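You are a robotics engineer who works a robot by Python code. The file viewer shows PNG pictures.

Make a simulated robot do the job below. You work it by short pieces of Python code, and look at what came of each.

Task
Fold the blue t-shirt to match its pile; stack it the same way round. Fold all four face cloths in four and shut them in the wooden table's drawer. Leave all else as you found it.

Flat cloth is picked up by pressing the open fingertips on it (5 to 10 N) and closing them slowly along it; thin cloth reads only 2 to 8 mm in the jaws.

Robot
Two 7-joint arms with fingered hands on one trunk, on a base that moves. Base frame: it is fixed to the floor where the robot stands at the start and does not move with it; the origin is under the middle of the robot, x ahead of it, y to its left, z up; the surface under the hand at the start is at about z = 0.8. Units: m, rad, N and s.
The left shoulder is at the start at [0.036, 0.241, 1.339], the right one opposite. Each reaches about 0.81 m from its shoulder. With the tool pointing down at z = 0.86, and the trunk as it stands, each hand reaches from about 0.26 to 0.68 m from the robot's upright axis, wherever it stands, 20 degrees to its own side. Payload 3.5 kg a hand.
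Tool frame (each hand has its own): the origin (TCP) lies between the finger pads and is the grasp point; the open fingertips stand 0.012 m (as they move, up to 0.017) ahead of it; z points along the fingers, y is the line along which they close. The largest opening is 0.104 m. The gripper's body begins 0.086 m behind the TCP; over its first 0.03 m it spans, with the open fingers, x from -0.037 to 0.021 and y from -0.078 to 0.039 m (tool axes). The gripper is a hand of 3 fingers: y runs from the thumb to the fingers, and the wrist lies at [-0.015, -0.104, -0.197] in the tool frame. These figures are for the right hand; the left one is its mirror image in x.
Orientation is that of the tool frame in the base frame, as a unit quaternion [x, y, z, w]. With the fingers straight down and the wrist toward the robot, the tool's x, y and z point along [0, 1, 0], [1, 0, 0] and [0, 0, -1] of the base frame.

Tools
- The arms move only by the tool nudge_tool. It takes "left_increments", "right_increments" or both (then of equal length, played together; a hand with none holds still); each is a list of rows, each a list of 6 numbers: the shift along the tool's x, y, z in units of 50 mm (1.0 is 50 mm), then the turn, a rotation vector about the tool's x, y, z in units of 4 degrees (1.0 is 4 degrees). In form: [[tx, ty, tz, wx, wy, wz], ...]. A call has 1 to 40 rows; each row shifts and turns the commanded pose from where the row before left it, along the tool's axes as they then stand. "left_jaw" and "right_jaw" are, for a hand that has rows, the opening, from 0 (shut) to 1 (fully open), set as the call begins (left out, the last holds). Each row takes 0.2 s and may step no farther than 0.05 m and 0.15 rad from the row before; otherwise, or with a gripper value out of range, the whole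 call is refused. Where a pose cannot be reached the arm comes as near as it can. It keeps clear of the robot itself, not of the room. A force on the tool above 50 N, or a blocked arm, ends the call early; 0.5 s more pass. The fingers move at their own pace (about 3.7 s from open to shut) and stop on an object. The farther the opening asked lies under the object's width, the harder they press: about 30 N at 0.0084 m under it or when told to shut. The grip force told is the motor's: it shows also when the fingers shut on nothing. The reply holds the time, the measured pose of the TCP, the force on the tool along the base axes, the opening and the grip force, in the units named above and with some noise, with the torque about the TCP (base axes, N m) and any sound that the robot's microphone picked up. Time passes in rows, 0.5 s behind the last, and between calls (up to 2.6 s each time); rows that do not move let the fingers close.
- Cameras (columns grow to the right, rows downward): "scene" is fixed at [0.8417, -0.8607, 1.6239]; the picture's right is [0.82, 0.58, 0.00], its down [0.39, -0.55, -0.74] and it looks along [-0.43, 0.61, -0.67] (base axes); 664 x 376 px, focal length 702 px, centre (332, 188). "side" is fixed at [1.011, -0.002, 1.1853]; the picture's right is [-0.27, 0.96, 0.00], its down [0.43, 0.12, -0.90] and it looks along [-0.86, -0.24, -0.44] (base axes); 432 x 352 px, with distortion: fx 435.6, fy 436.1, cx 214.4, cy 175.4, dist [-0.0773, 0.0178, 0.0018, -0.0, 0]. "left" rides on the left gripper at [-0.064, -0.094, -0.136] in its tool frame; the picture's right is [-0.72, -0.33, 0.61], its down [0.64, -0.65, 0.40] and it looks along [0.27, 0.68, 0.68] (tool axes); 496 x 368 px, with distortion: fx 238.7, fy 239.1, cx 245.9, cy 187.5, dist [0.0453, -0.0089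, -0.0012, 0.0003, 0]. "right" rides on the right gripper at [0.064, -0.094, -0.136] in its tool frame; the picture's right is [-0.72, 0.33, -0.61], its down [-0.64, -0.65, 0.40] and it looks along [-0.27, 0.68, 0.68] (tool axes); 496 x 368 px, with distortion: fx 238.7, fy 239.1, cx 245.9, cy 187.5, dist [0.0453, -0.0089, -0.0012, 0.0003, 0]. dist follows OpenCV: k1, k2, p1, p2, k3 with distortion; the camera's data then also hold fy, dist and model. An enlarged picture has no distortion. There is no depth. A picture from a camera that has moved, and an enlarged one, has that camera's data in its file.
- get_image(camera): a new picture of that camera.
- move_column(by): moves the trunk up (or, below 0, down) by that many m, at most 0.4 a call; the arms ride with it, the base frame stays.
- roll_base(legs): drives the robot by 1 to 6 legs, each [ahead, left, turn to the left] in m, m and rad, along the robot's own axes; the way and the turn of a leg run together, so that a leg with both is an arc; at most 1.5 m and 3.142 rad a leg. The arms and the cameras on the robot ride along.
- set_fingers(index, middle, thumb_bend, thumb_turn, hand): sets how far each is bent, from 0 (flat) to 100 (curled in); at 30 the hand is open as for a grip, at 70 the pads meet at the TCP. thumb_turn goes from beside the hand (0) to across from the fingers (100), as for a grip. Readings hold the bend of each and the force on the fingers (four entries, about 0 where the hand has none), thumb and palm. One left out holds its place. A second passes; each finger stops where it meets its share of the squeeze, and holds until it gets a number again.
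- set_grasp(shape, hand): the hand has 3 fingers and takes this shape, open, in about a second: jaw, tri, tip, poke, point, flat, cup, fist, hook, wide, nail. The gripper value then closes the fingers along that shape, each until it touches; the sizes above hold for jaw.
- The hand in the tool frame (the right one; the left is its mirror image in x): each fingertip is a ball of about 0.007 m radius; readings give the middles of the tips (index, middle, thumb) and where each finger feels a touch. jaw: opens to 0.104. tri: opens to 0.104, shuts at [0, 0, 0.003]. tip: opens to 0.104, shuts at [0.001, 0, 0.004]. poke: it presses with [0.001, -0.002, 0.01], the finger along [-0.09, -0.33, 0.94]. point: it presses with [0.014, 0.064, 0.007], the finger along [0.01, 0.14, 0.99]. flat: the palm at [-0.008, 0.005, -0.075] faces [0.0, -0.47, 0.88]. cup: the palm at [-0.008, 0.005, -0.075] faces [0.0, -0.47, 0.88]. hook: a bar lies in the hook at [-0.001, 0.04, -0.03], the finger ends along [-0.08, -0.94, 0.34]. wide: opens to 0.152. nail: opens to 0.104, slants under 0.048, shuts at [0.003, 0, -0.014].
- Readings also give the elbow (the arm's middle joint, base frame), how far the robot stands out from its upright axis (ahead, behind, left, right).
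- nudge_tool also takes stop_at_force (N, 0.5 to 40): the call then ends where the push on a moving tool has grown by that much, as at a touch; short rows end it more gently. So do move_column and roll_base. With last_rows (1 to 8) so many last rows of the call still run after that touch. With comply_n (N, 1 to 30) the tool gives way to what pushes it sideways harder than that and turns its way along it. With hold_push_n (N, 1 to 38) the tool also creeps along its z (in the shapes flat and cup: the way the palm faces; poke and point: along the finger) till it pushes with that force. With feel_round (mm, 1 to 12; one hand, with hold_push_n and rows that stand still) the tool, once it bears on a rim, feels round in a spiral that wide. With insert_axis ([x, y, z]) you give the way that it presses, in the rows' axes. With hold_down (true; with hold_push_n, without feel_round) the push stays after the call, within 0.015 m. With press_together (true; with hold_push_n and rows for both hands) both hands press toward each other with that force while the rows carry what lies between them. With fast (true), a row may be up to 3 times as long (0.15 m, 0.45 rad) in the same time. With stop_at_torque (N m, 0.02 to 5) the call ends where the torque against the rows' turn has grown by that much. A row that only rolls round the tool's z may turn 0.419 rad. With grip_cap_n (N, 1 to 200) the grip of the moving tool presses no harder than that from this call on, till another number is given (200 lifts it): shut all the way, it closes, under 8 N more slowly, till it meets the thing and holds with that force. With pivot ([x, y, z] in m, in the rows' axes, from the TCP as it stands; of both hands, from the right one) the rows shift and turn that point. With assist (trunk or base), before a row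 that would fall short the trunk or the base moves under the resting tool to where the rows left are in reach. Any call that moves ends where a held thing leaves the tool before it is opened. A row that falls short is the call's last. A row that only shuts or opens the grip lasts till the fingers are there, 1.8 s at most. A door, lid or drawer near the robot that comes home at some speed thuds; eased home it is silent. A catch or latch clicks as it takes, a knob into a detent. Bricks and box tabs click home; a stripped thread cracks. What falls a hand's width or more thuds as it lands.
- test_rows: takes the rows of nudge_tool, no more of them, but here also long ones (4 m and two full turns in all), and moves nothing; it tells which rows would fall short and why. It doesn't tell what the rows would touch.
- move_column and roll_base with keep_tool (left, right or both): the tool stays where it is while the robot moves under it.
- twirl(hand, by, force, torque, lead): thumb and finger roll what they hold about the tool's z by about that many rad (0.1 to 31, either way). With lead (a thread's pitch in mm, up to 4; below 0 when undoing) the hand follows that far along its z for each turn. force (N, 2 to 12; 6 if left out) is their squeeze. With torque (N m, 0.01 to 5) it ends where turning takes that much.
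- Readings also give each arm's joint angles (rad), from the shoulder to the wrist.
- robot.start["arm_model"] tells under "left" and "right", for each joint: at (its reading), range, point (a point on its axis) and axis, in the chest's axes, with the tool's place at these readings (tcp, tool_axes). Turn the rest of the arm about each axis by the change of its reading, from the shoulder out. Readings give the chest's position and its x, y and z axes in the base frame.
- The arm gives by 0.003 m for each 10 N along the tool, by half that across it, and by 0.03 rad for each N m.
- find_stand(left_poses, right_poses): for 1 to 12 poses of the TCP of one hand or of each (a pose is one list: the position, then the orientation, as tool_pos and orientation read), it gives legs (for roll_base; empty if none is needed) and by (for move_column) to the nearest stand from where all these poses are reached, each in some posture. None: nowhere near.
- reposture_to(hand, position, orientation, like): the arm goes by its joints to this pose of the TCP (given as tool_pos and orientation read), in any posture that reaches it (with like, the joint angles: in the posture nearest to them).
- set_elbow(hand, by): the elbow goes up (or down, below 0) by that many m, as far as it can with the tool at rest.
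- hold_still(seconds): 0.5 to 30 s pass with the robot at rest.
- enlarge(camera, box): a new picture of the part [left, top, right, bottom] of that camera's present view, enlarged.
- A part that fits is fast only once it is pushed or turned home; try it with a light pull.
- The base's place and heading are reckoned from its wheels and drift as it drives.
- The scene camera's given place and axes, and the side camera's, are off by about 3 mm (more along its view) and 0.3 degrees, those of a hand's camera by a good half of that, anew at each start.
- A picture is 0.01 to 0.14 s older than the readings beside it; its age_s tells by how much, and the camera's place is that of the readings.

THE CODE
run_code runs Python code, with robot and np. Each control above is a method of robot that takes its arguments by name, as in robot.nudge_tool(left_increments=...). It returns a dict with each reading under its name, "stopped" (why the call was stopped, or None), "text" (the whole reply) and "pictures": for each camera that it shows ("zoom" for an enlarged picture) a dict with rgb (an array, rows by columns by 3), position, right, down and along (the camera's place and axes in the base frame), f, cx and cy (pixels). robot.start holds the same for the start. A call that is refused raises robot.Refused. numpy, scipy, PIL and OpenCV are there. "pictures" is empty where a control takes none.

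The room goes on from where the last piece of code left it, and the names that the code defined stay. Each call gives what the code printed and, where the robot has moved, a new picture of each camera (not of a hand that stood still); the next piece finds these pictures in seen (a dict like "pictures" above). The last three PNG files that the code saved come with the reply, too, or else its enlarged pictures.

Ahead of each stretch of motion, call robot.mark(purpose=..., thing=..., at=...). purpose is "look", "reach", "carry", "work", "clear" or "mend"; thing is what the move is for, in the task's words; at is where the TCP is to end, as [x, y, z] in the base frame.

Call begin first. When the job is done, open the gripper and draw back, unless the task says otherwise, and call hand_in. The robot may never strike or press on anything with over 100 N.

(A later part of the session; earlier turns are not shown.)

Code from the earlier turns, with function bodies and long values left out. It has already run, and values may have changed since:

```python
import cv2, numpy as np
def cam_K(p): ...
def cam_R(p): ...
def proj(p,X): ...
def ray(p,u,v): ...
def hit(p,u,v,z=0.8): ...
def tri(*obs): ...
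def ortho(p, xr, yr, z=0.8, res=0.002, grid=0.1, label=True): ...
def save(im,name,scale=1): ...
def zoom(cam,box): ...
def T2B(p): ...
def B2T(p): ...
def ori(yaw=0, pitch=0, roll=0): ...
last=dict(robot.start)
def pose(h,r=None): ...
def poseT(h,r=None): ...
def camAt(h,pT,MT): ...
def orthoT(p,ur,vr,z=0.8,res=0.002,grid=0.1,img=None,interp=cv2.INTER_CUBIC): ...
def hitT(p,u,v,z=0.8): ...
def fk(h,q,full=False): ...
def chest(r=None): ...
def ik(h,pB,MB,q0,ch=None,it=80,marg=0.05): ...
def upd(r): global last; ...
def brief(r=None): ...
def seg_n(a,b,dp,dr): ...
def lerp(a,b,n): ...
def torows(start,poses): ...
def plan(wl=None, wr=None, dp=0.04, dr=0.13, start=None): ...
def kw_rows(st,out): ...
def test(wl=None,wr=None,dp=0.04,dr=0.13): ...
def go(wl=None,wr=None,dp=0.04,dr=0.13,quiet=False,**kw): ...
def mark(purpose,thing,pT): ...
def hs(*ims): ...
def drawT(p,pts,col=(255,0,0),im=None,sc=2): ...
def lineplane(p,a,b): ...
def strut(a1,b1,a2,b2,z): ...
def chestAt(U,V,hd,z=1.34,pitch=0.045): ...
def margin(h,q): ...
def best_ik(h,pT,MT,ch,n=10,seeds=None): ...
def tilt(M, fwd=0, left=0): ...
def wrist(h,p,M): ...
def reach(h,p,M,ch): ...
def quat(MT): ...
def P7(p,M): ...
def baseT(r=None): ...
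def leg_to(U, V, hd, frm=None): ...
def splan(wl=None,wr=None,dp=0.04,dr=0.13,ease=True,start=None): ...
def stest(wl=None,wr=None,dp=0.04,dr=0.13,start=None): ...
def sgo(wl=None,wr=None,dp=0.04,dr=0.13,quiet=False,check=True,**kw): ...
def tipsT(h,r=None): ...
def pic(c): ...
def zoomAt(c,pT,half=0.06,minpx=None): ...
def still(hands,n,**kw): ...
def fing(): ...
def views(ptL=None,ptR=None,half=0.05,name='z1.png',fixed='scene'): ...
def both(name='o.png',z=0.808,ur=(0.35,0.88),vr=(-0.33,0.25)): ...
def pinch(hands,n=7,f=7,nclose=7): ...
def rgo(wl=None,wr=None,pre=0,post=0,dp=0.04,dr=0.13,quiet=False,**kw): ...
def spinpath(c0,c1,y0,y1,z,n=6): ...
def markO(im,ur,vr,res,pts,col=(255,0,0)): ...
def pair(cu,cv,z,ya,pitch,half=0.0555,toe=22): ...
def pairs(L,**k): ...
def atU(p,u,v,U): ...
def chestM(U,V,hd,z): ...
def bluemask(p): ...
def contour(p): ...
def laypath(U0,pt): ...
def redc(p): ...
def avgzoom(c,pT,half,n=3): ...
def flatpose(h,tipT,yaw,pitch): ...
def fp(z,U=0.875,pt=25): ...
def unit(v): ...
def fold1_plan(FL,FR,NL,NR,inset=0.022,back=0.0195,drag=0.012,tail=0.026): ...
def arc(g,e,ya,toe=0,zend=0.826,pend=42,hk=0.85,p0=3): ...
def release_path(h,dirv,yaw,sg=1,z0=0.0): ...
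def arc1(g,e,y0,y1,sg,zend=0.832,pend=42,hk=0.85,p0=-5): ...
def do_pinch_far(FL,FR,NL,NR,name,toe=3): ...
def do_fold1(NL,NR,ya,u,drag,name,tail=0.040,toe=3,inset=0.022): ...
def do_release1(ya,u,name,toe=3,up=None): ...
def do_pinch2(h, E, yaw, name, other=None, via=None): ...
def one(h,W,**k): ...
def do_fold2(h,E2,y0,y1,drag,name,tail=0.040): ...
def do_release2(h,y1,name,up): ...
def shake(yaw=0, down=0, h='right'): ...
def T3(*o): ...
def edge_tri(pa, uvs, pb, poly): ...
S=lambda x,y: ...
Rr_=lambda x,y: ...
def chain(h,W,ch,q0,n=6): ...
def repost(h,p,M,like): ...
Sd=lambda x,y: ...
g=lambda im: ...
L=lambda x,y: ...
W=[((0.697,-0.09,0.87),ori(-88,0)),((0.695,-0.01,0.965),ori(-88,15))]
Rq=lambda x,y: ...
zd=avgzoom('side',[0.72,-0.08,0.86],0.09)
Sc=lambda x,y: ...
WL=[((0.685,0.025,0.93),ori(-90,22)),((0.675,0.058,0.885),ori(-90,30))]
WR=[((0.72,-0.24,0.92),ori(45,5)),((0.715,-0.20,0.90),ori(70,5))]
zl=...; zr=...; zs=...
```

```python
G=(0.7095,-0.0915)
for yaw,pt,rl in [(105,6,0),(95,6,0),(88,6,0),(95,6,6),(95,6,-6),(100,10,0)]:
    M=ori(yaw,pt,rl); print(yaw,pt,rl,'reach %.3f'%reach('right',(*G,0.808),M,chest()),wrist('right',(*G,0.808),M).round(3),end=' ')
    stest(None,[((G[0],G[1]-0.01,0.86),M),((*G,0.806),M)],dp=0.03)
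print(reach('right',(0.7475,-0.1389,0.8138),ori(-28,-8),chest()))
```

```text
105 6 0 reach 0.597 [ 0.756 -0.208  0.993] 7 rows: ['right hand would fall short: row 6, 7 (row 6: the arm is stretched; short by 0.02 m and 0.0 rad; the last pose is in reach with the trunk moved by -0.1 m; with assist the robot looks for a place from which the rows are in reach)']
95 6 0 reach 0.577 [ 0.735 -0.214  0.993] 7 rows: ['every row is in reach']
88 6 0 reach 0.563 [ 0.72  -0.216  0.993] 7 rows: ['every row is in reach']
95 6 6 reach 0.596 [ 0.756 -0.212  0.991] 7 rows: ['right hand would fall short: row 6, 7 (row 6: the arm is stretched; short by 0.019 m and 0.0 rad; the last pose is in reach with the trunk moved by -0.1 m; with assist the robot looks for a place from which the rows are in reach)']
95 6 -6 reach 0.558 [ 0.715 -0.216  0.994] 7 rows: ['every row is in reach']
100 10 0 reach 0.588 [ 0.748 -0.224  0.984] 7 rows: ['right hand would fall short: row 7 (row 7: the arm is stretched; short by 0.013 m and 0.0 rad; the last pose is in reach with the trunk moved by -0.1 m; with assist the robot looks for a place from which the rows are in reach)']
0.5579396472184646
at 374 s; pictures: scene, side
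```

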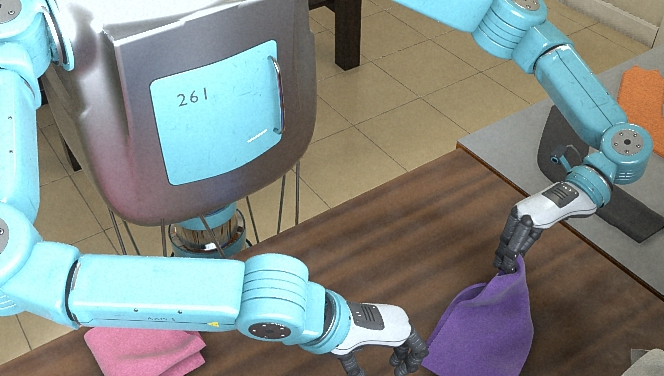

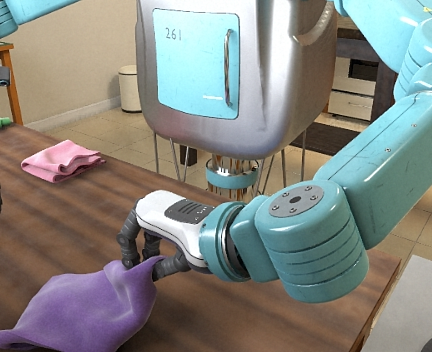

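```python
M=ori(91,5,-2); G=(0.708,-0.092)
mark('reach','the next corner of the purple cloth',(*G,0.815))
one('right',[((G[0],G[1]-0.012,0.862),M),((*G,0.822),M)],dp=0.03,right_jaw=0.27)
z0=zoomAt('right',[*G,0.812],0.04)
mark('work','pinch the purple cloth',(*G,0.812))
pinch(('right',),n=7,f=7,nclose=7)
save(hs(z0['rgb'],zoomAt('right',[*G,0.812],0.04)['rgb']),'a.png',1.7)
```

```text
t=375.9 stop=None base=[0.0942, -0.2174, -0.349] chest=[0.1386, -0.2338, 1.1929]
 left T=[0.675  0.0585 0.8847] ypr=[-90.  -29.7  -0.2] F=[-0.6, -0.1, -1.9] w=0.0000 g=29.7 q=[1.159, 0.84, -1.248, 1.075, 2.513, -1.283, -1.73]
 right T=[ 0.7077 -0.0915  0.822 ] ypr=[90.8 -5.  -1.9] F=[0.6, -0.7, 0.0] w=0.0300 g=0.1 q=[1.262, 0.009, -1.337, 0.801, 1.707, -0.939, -1.065]
press z {'right': np.float64(0.8143)}
t=381.2 stop=None base=[0.0943, -0.2174, -0.349] chest=[0.1382, -0.2335, 1.193]
 left T=[0.6746 0.0586 0.8848] ypr=[-90.  -29.7  -0.2] F=[-1.2, -0.6, -1.8] w=0.0000 g=30.2 q=[1.159, 0.84, -1.248, 1.075, 2.513, -1.285, -1.73]
 right T=[ 0.7084 -0.0895  0.8153] ypr=[90.8 -5.4 -2.1] F=[2.2, 1.3, 7.2] w=0.0000 g=30.0 q=[1.248, -0.009, -1.325, 0.764, 1.709, -0.932, -1.098]
   left bend [69.0, 71.0, 69.0, 100.0] ff [0.2, 0.0, 0.0, 0.0, 0.0, 0.0] tips [[0.6681, 0.0529, 0.8832], [0.6864, 0.0563, 0.8825], [0.675, 0.0649, 0.8773]]
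   right bend [69.0, 70.0, 70.0, 100.0] ff [0.0, 0.0, 0.0, 0.0, 0.1, 0.0] tips [[0.7024, -0.0805, 0.812], [0.7175, -0.0843, 0.812], [0.7074, -0.0958, 0.81]]
at 382 s; pictures: scene, right, side, a.png
```

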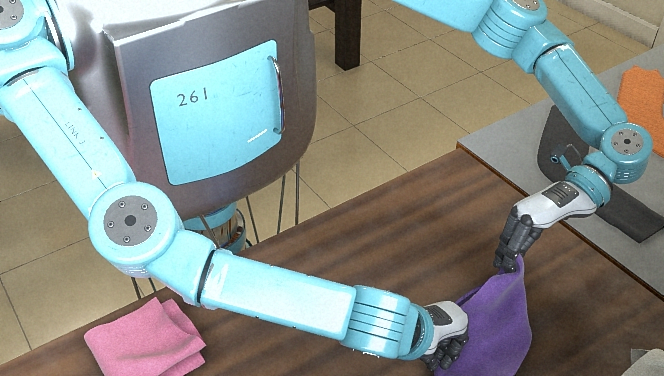

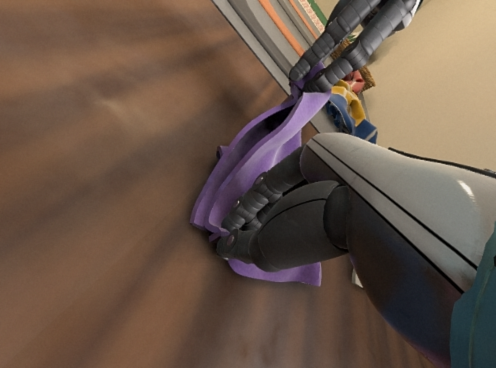

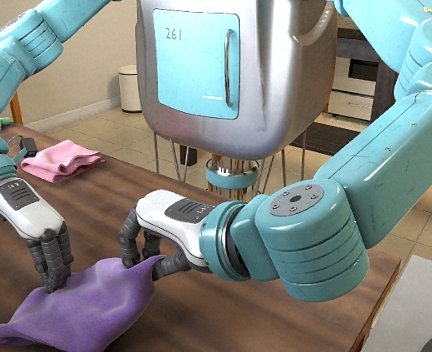

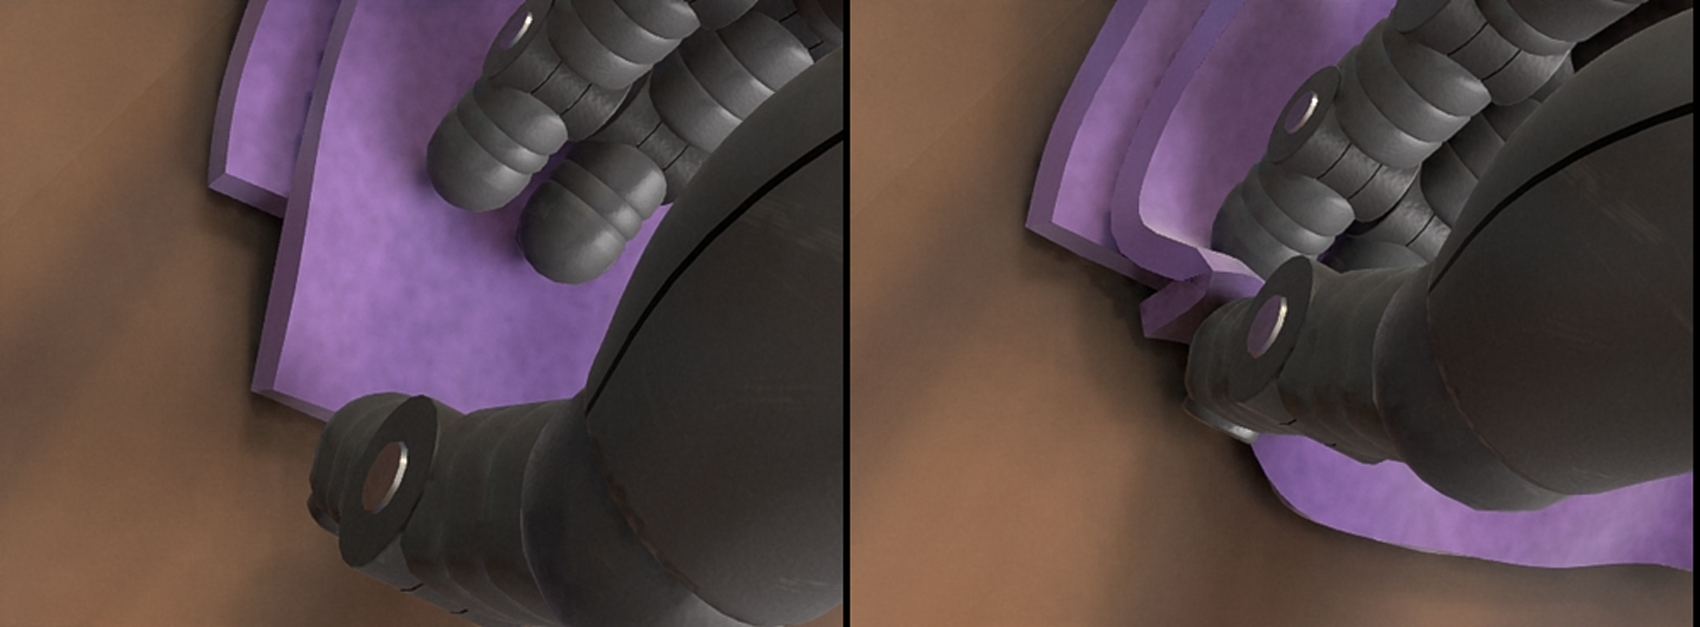

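```python
WL=[((0.67,0.045,0.93),ori(-90,30)),((0.645,-0.02,1.03),ori(-90,27)),((0.62,-0.075,1.085),ori(-90,25))]
WR=[((0.705,-0.105,0.87),ori(85,8)),((0.665,-0.195,1.01),ori(55,10)),((0.62,-0.267,1.085),ori(25,8))]
if stest(WL,WR,dp=0.03):
    mark('carry','spread the purple cloth',(0.62,-0.267,1.085))
    rgo(WL,WR,dp=0.03,dr=0.11)
    save(hs(zoomAt('scene',[0.62,-0.17,0.97],0.18)['rgb'],zoomAt('side',[0.62,-0.17,0.97],0.18)['rgb']),'a.png',1.6)
```

```text
12 rows: ['every row is in reach']
t=385.1 stop=None base=[0.0942, -0.2174, -0.349] chest=[0.1384, -0.2337, 1.1929]
 left T=[ 0.6198 -0.0752  1.0854] ypr=[-90.1 -25.3   0.1] F=[-1.4, -3.0, -2.2] w=0.0000 g=30.0 q=[1.574, 0.916, -1.297, 1.789, 2.316, -0.962, -0.909]
 right T=[ 0.6197 -0.2678  1.0813] ypr=[25.2 -8.1 -0.4] F=[2.4, 1.8, -0.4] w=0.0000 g=29.9 q=[1.667, 0.775, -1.243, 2.279, 1.058, -1.422, 1.045]
at 386 s; pictures: scene, right, left, side, a.png
```

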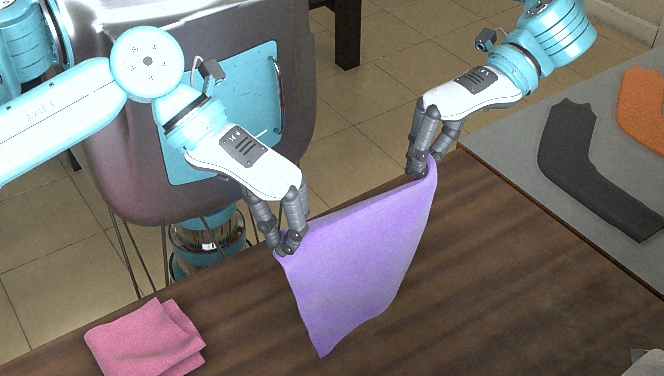

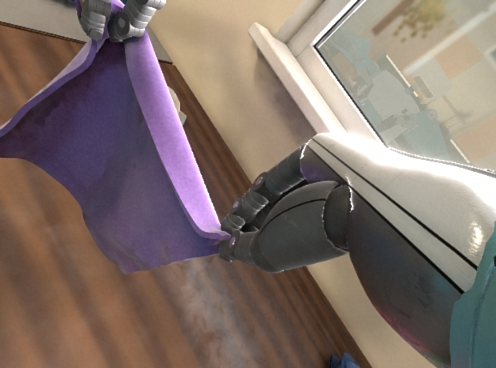

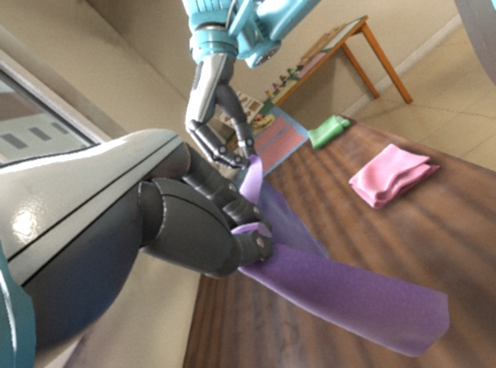

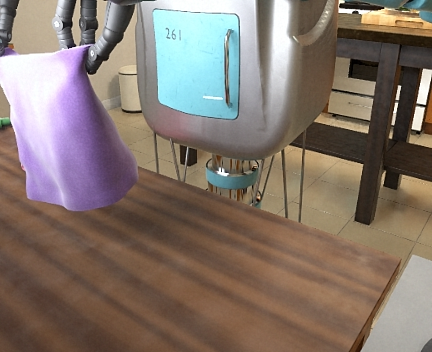

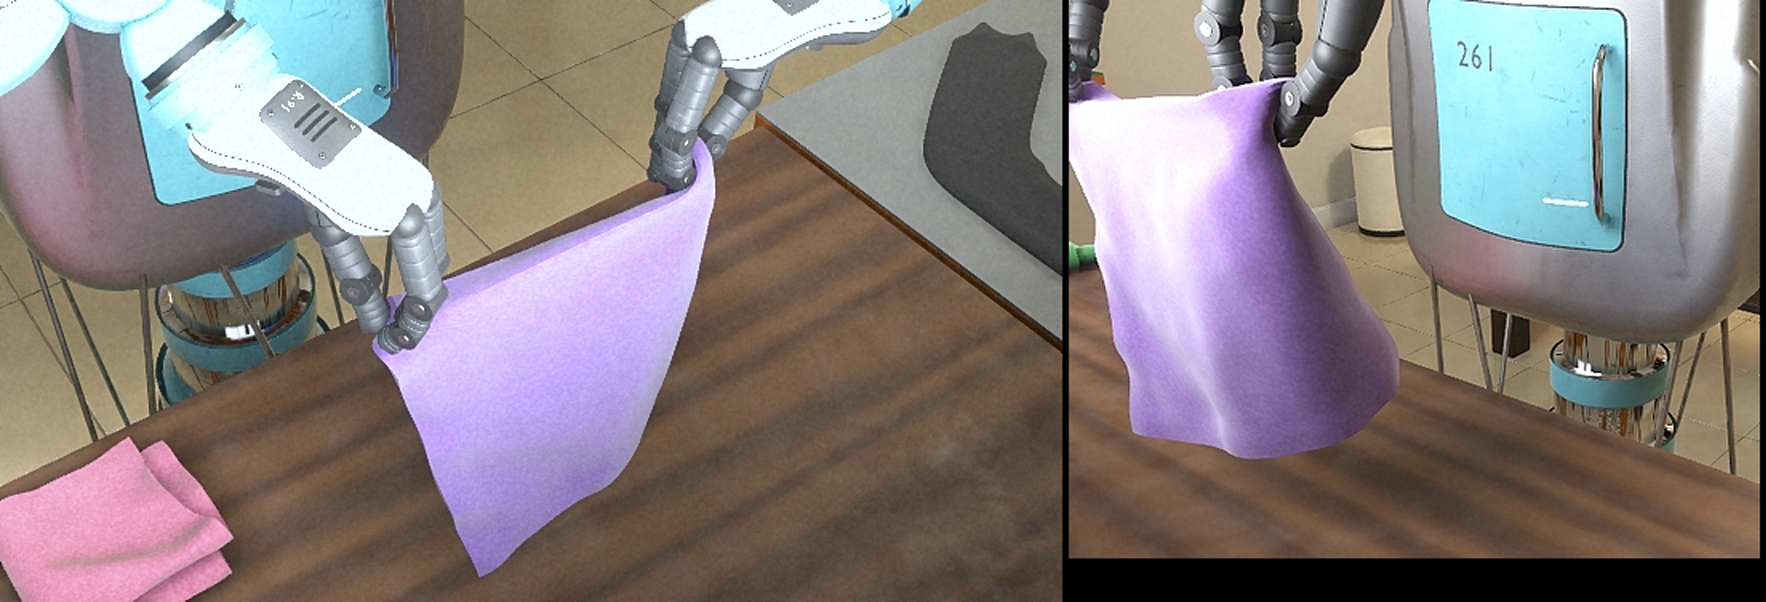

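```python
def LR(u,z,yl,pl,yr,pr,half=0.094,cv=-0.172): return ((u,cv+half,z),ori(yl,pl)),((u,cv-half,z),ori(yr,pr))
P1=[LR(0.612,1.04,-118,15,22,5),LR(0.645,0.99,-118,10,20,3),LR(0.70,0.935,-100,10,18,0)]
P2=[LR(0.77,0.875,-80,8,15,-3),LR(0.822,0.84,-60,5,12,-6)]
stest([p[0] for p in P1+P2],[p[1] for p in P1+P2],dp=0.025,dr=0.12)
if stest([p[0] for p in P1],[p[1] for p in P1],dp=0.025,dr=0.12):
    mark('carry','lay the purple cloth flat',(0.822,-0.266,0.84))
    rgo([p[0] for p in P1],[p[1] for p in P1],dp=0.025,dr=0.12)
    save(hs(zoomAt('scene',[0.66,-0.17,0.86],0.16)['rgb'],zoomAt('side',[0.66,-0.17,0.86],0.16)['rgb']),'a.png',1.6)
```

```text
18 rows: ['every row is in reach']
11 rows: ['every row is in reach']
t=391.8 stop=None base=[0.0942, -0.2174, -0.349] chest=[0.1385, -0.2337, 1.1933]
 left T=[ 0.7004 -0.0773  0.9343] ypr=[-99.8  -9.7  -0. ] F=[-0.1, -1.0, -0.8] w=0.0000 g=30.0 q=[1.482, 0.527, -1.436, 1.171, 2.157, -1.197, -1.283]
 right T=[ 0.7002 -0.266   0.9345] ypr=[18.2  0.   0. ] F=[0.2, 0.5, -0.1] w=0.0000 g=30.7 q=[1.445, 0.625, -1.436, 1.864, 0.834, -1.223, 0.988]
at 392 s; pictures: scene, right, left, side, a.png
```

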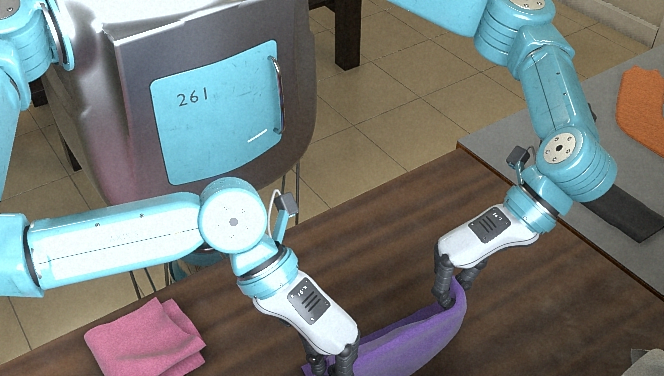

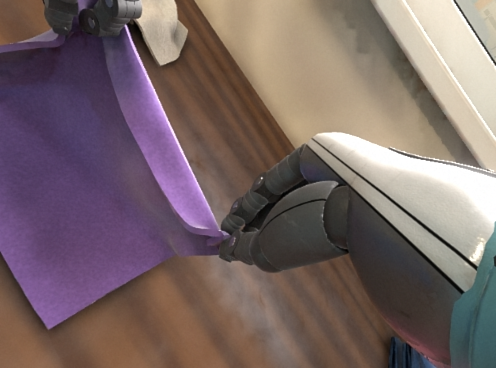

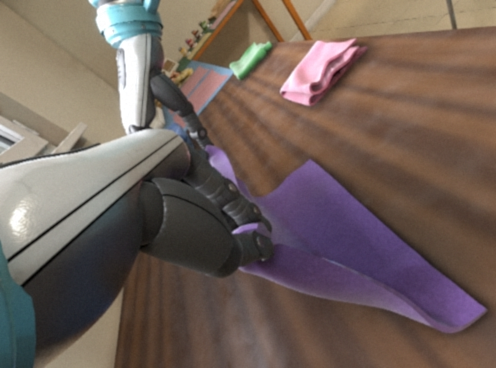

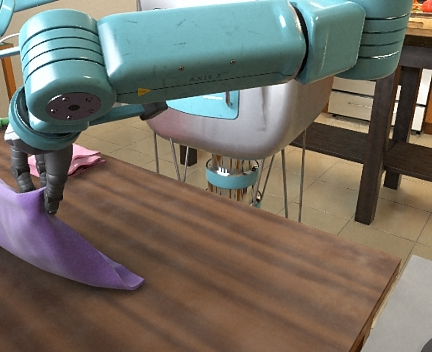

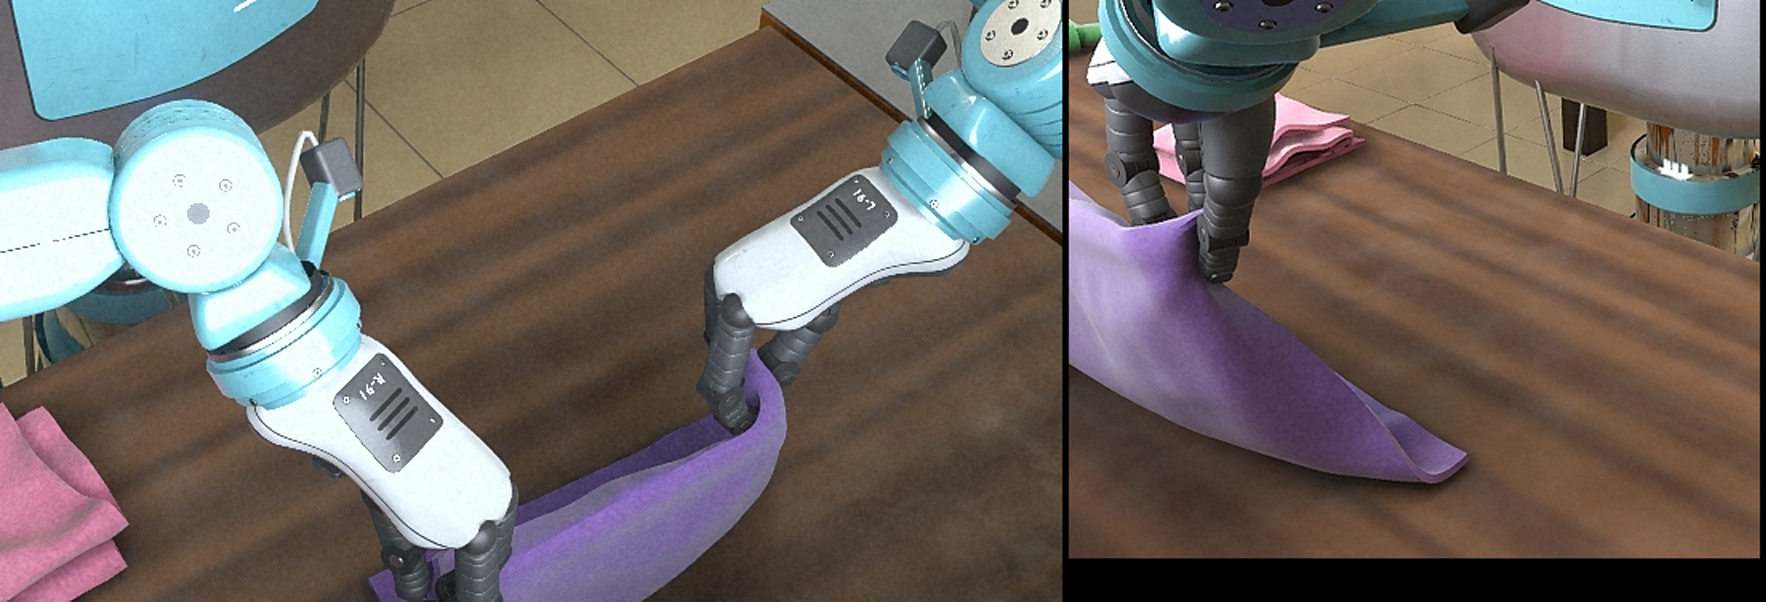

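```python
print('NL',hitT(seen['left'],487,312,0.805),'NR',hitT(seen['left'],310,159,0.805),hitT(seen['right'],49,328,0.805))
rgo([p[0] for p in P2],[p[1] for p in P2],dp=0.025,dr=0.12)
save(hs(zoomAt('left',[0.80,-0.09,0.82],0.09)['rgb'],zoomAt('right',[0.80,-0.25,0.82],0.09)['rgb']),'a.png',1.6)
```

```text
NL [0.63084066 0.0028945  0.805     ] NR [ 0.60710538 -0.24246439  0.805     ] [ 0.60486671 -0.24218111  0.805     ]
t=397.1 stop=None base=[0.0942, -0.2174, -0.349] chest=[0.1385, -0.2338, 1.1933]
 left T=[ 0.8216 -0.0795  0.8402] ypr=[-60.2  -5.3  -0.1] F=[-1.4, -2.3, -0.6] w=0.0000 g=30.2 q=[1.388, 0.236, -1.47, 0.625, 1.974, -0.806, -0.965]
 right T=[ 0.8213 -0.265   0.8402] ypr=[12.   6.3  0.3] F=[0.9, 2.8, 0.2] w=0.0000 g=29.8 q=[1.372, 0.227, -1.419, 0.92, 0.976, -0.965, 0.595]
at 398 s; pictures: scene, right, left, side, a.png
```

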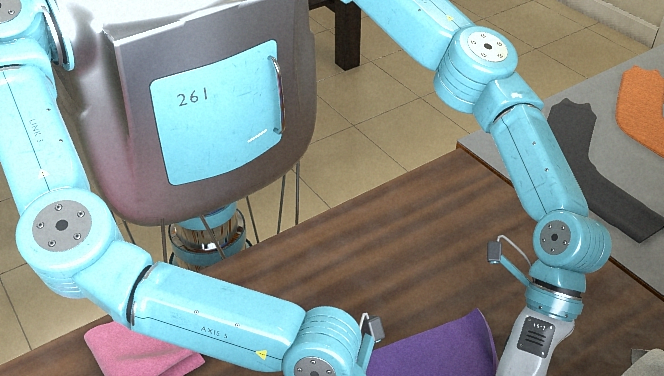

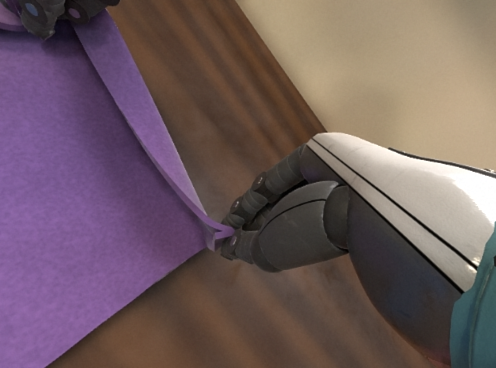

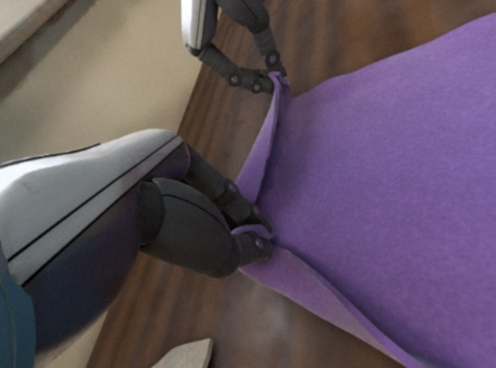

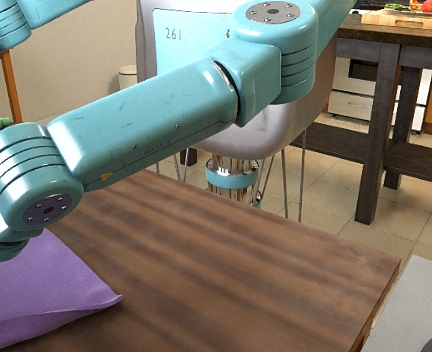

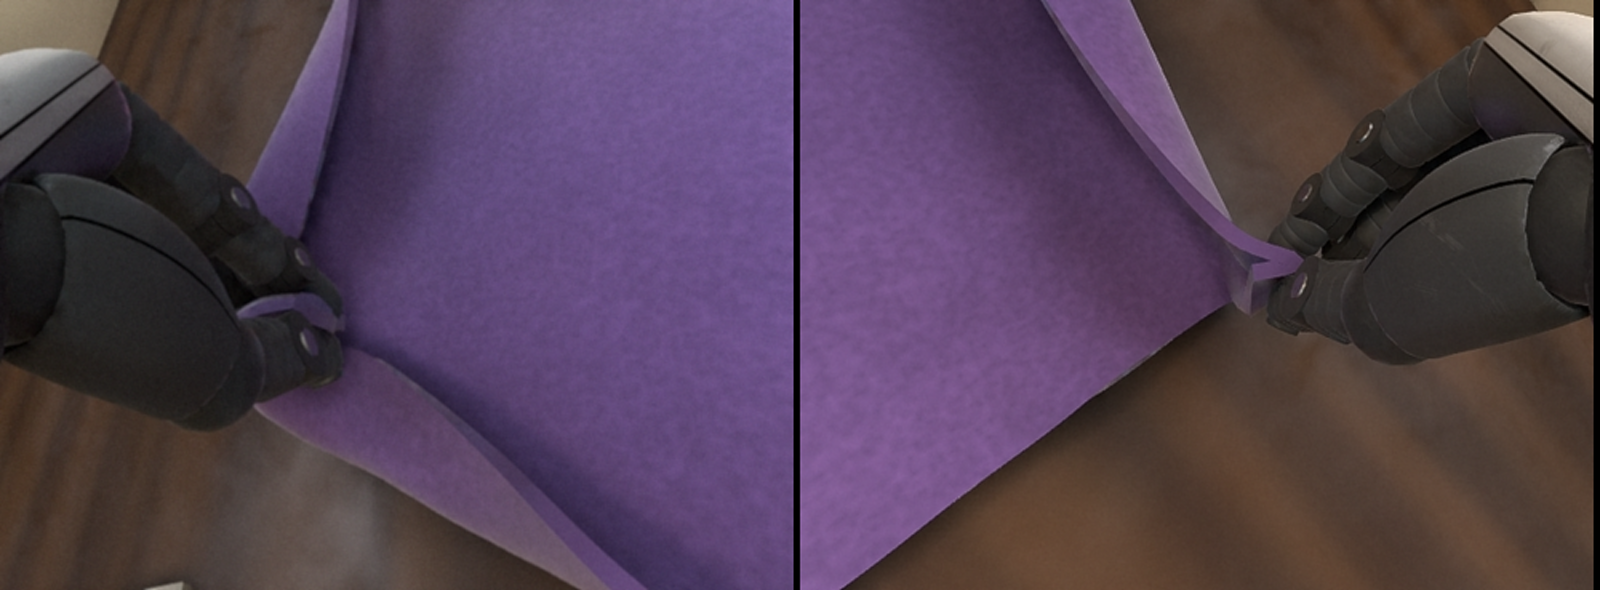

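```python
print('NL side',hitT(seen['side'],122,299,0.805),'scene',hitT(seen['scene'],477,308,0.805))
ur,vr=(0.55,0.95),(-0.35,0.08)
save(hs(orthoT(seen['left'],ur,vr,z=0.805,res=0.0007,grid=0.05),orthoT(seen['right'],ur,vr,z=0.805,res=0.0007,grid=0.05),orthoT(seen['scene'],ur,vr,z=0.805,res=0.0007,grid=0.05)),'o.png')
```

```text
NL side [0.67842568 0.00566069 0.805     ] scene [0.67595491 0.02454971 0.805     ]
at 398 s; pictures: o.png
```

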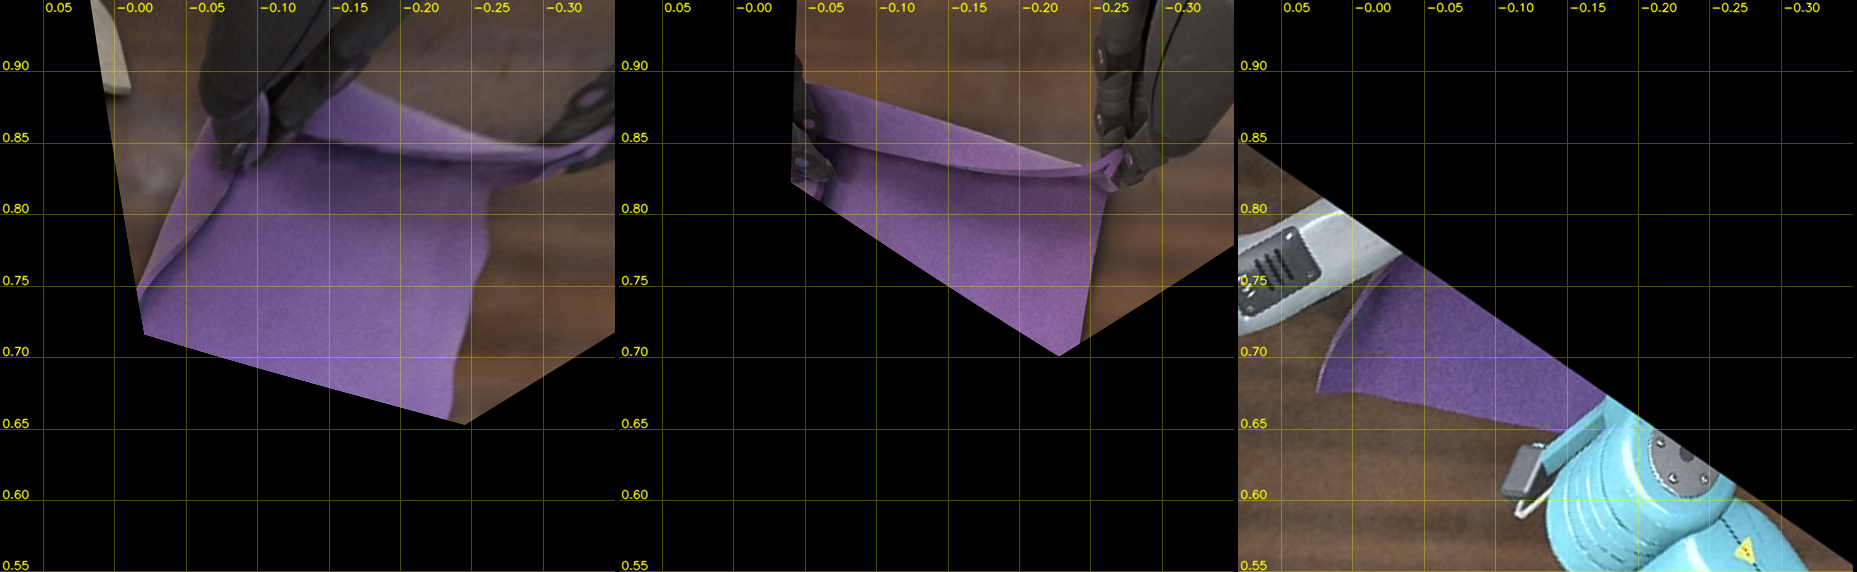

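```python
mark('clear','the purple cloth',(0.74,-0.02,0.94))
WL=[((0.832,-0.072,0.845),ori(-55,5))]; WR=[((0.83,-0.268,0.842),ori(12,-3))]
rgo(WL,WR,pre=3,post=1,dp=0.004,quiet=True,left_jaw=0.33,right_jaw=0.33)
WL=[((0.84,-0.062,0.89),ori(-42,5)),((0.80,-0.04,0.945),ori(-30,5)),((0.70,-0.01,0.95),ori(-22,5))]
WR=[((0.835,-0.272,0.885),ori(12,0)),((0.79,-0.26,0.94),ori(15,5)),((0.68,-0.235,0.95),ori(15,5))]
rgo(WL,WR,dp=0.03)
ur,vr=(0.58,0.98),(-0.33,0.08)
save(hs(orthoT(seen['left'] if False else pic('left'),ur,vr,z=0.805,res=0.0006,grid=0.05),orthoT(pic('right'),ur,vr,z=0.805,res=0.0006,grid=0.05)),'o.png')
```

```text
t=403.2 stop=None base=[0.0943, -0.2174, -0.349] chest=[0.1386, -0.2336, 1.1932]
 left T=[ 0.7001 -0.0097  0.9511] ypr=[-22.   -5.1   0.1] F=[0.6, 0.5, -0.2] w=0.0344 g=0.0 q=[1.943, 0.82, -2.044, 1.977, 0.908, -0.771, 1.124]
 right T=[ 0.6792 -0.2352  0.9494] ypr=[14.7 -5.2 -0.1] F=[1.5, -0.4, -0.7] w=0.0332 g=0.1 q=[1.431, 0.569, -1.435, 1.995, 0.672, -1.354, 1.196]
at 403 s; pictures: scene, right, left, side, o.png
```

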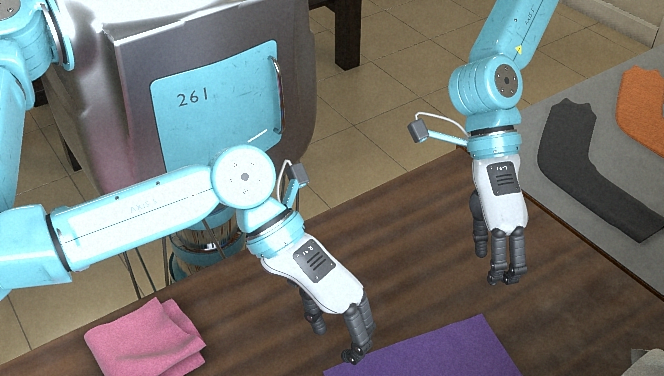

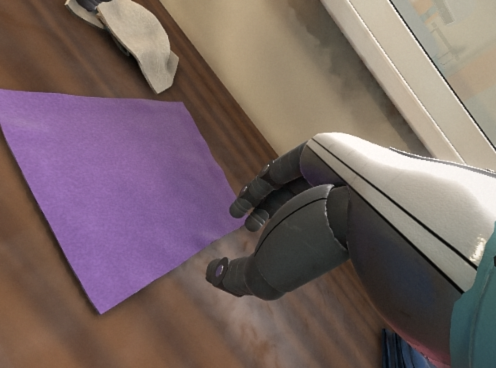

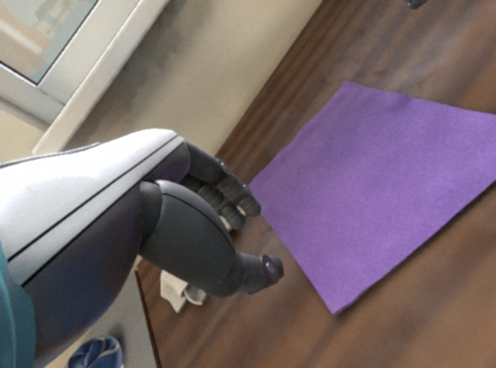

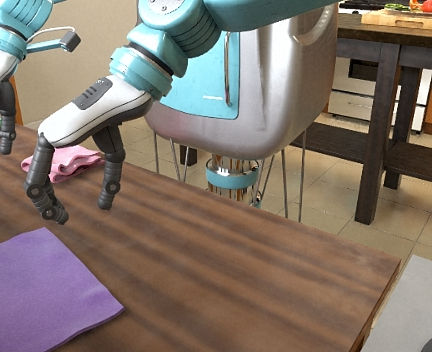

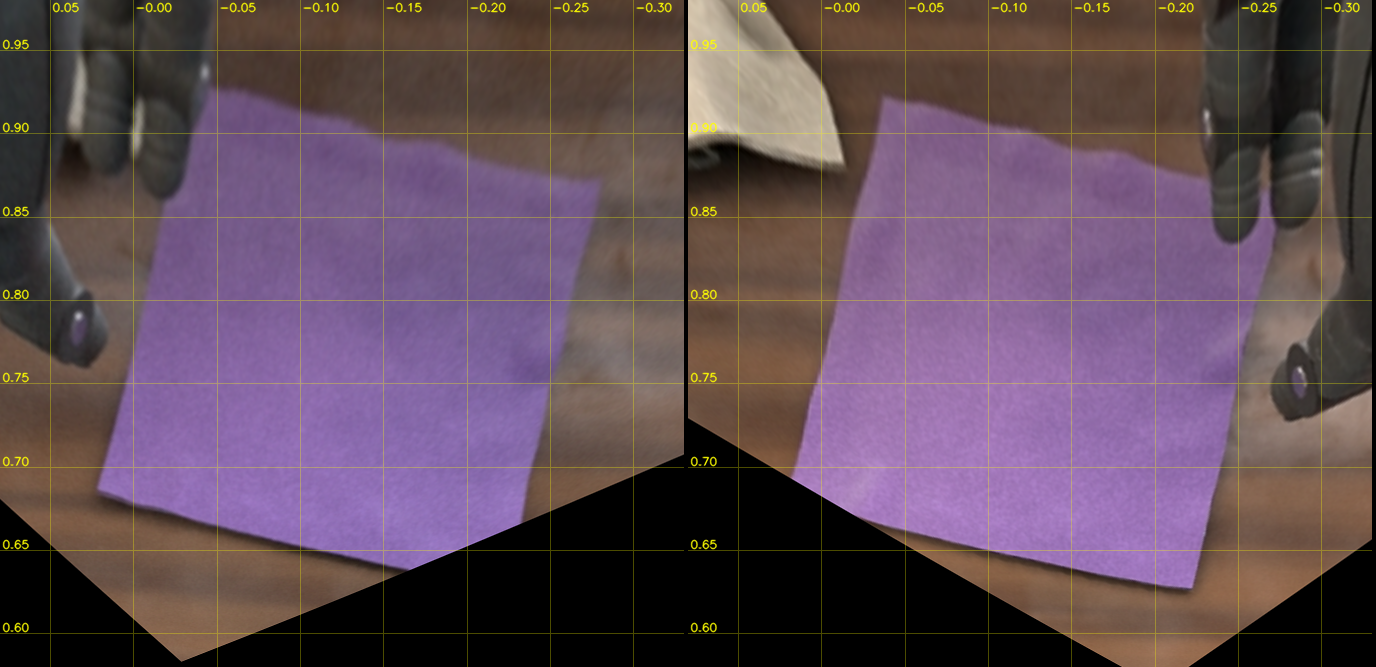

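```python
C0=np.array([0.7755,-0.129]); C1=np.array([0.712,-0.175]); a0=-13.3
def onc(C,a,s,z,du=-0.02,toe=8):
    f=np.array([np.cos(np.radians(a)),np.sin(np.radians(a))]); l=np.array([-f[1],f[0]]); p=C+du*f+s*0.097*l
    return ((p[0],p[1],z),ori(a-s*toe,3))
WL=[onc(C0,a0,1,0.86),onc(C0,a0,1,0.819)]; WR=[onc(C0,a0,-1,0.86),onc(C0,a0,-1,0.819)]
if stest(WL,WR,dp=0.03):
    mark('reach','the purple cloth',WL[-1][0])
    rgo(WL,WR,dp=0.03,quiet=True,left_jaw=0.26,right_jaw=0.26)
    mark('work','slide the purple cloth square',onc(C1,0,1,0.815)[0])
    still(('left','right'),5,hold_push_n=4); brief()
    zl_,zr_=poseT('left')[0][2],poseT('right')[0][2]
    pl,pr_=poseT('left')[0],poseT('right')[0]
    WL=[onc((C0+C1)/2,a0/2,1,zl_),onc(C1,0,1,zl_)]; WR=[onc((C0+C1)/2,a0/2,-1,zr_),onc(C1,0,-1,zr_)]
    rgo(WL,WR,dp=0.012,hold_push_n=4)
    both('o.png',z=0.805,ur=(0.5,0.95),vr=(-0.38,0.1))
```

```text
7 rows: ['every row is in reach']
t=406.5 stop=None base=[0.0942, -0.2174, -0.349] chest=[0.1381, -0.2336, 1.1927]
 left T=[ 0.7776 -0.0307  0.8155] ypr=[-21.3  -2.9  -0. ] F=[0.4, 0.1, 4.5] w=0.0251 g=0.2 q=[1.613, 0.501, -2.059, 1.372, 0.888, -0.504, 1.044]
 right T=[ 0.734  -0.2178  0.8145] ypr=[-5.1 -3.   0. ] F=[0.8, -0.2, 4.8] w=0.0272 g=0.1 q=[1.25, 0.286, -1.546, 1.468, 0.438, -1.283, 1.457]
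t=408.9 stop=None base=[0.0943, -0.2174, -0.349] chest=[0.1384, -0.2335, 1.1927]
 left T=[ 0.6934 -0.0776  0.8148] ypr=[-8.1 -3.2 -0. ] F=[1.7, 0.0, 5.7] w=0.0273 g=0.1 q=[1.48, 0.518, -1.901, 1.765, 0.499, -1.04, 1.55]
 right T=[ 0.6929 -0.2712  0.8145] ypr=[ 8.2 -2.9 -0. ] F=[2.1, 0.5, 3.5] w=0.0276 g=0.0 q=[1.23, 0.576, -1.574, 1.773, 0.438, -1.138, 1.311]
at 409 s; pictures: scene, right, left, side, o.png
```

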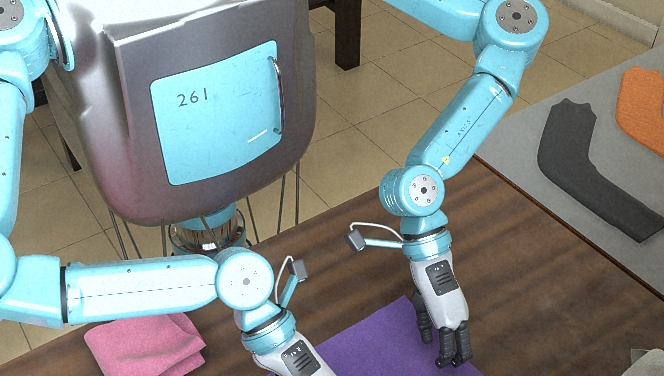

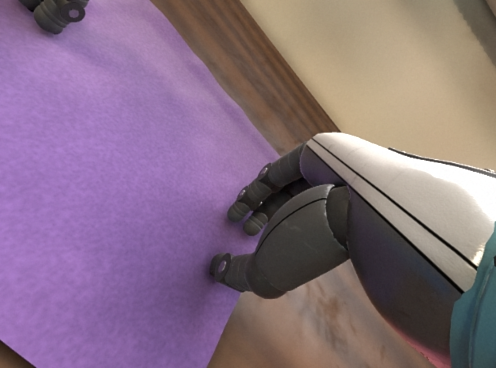

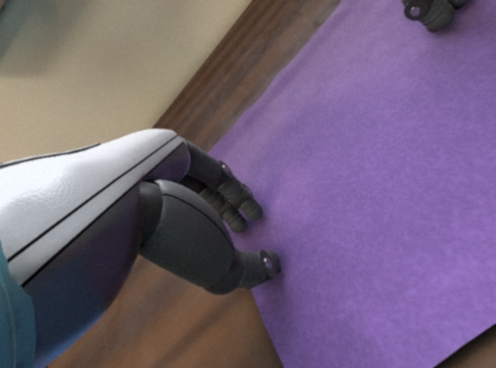

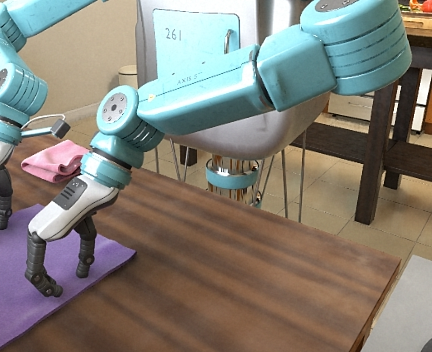

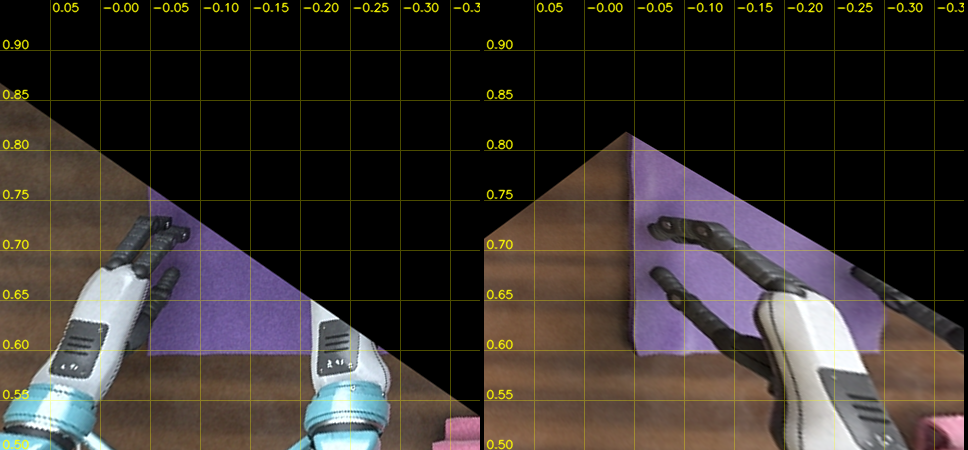

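```python
ur,vr=(0.56,0.88),(-0.33,-0.02)
save(hs(orthoT(seen['left'],ur,vr,z=0.8045,res=0.0005,grid=0.02),orthoT(seen['right'],ur,vr,z=0.8045,res=0.0005,grid=0.02)),'o.png')
FL,FR,NL,NR=(0.837,-0.05),(0.837,-0.30),(0.589,-0.05),(0.589,-0.30)
g,e,ya=fold1_plan(FL,FR,NL,NR,back=0.018,drag=0.014,tail=0.03); W=arc(g,e,ya,toe=3,zend=0.827)
pre={h:[((g[h][0]-0.05,g[h][1],0.87),ori(s*6,3)),((*g[h],0.812),ori(s*3,3))] for h,s in (('left',-1),('right',1))}
rel={h:[((e[h][0]-0.055,e[h][1],0.833),ori(s*3,6))] for h,s in (('left',-1),('right',1))}
stest(pre['left']+W['left']+rel['left'],pre['right']+W['right']+rel['right'],dp=0.04)
```

```text
19 rows: ['every row is in reach']
at 409 s; pictures: scene, side, o.png
```

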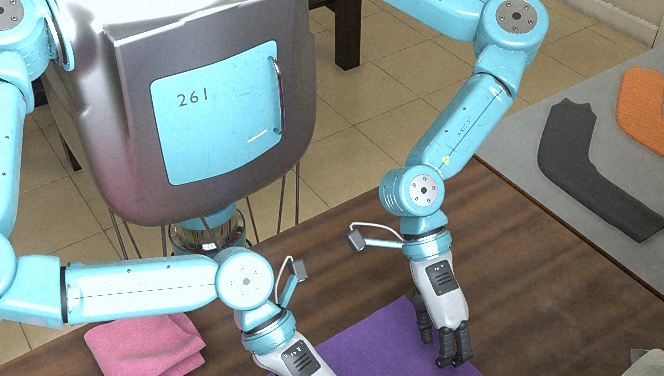

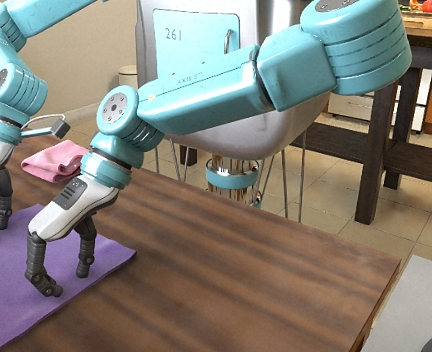

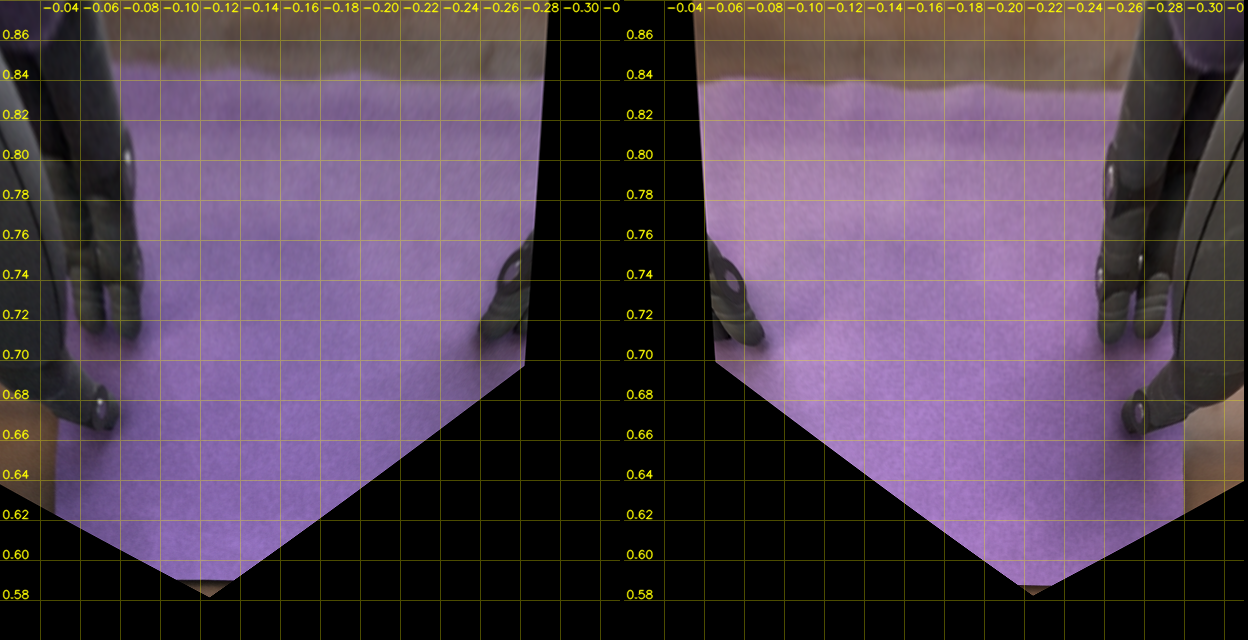

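```python
def do_pinch_far(FL,FR,NL,NR,name,toe=3,lift=False):
    g,e,ya=fold1_plan(FL,FR,NL,NR,back=0.018)
    mark('reach',name+', far corners',(*g['left'],0.815))
    app={h:([(poseT(h)[0]+[0.002,0,0.022],None)] if lift else [])+[((g[h][0]-(0.04 if lift else 0.015),g[h][1],0.865 if lift else 0.875),ori(ya+s*(toe+3),3)),((g[h][0],g[h][1],0.84),ori(ya+s*toe,3)),((g[h][0],g[h][1],0.818),ori(ya+s*toe,3))] for h,s in (('left',-1),('right',1))}
    rgo(app['left'],app['right'],dp=0.025,left_jaw=0.26,right_jaw=0.26,quiet=True)
    global zpre; zpre=hs(*[zoomAt(h,(*g[h],0.81),0.04)['rgb'] for h in g])
    mark('work','pinch '+name,(*g['left'],0.812))
    still(('left','right'),6,hold_push_n=7); t0={h:tipsT(h) for h in g}
    still(('left','right'),7,hold_push_n=7,left_jaw=0.0,right_jaw=0.0); brief()
    u=np.array([np.cos(np.radians(ya)),np.sin(np.radians(ya))])
    drag={h:float((tipsT(h)[2]-t0[h][2])[:2]@u) for h in g}; print('drag',drag)
    save(np.vstack([zpre,hs(*[zoomAt(h,(*g[h],0.81),0.04)['rgb'] for h in g])]),'a.png',1.4)
    return g,ya,u,drag
FL,FR,NL,NR=(0.840,-0.048),(0.837,-0.299),(0.590,-0.047),(0.588,-0.299)
g,ya,u,drag=do_pinch_far(FL,FR,NL,NR,'the purple cloth',lift=True)
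both('o.png',z=0.805,ur=(0.5,0.95),vr=(-0.38,0.1))
```

```text
t=416.0 stop=None base=[0.0942, -0.2174, -0.349] chest=[0.1372, -0.2332, 1.1937]
 left T=[ 0.8207 -0.0705  0.8146] ypr=[-3.6 -2.7 -0. ] F=[-1.5, 0.0, 6.7] w=0.0000 g=29.8 q=[1.482, 0.272, -1.852, 1.08, 0.826, -0.77, 1.201]
 right T=[ 0.8192 -0.2774  0.8151] ypr=[ 2.3 -3.5  0.1] F=[0.1, 0.3, 6.6] w=0.0000 g=30.4 q=[1.297, 0.316, -1.497, 1.121, 0.621, -0.909, 1.065]
drag {'left': 0.009785223428580481, 'right': 0.010173039224530145}
at 416 s; pictures: scene, right, left, side, a.png, o.png
```

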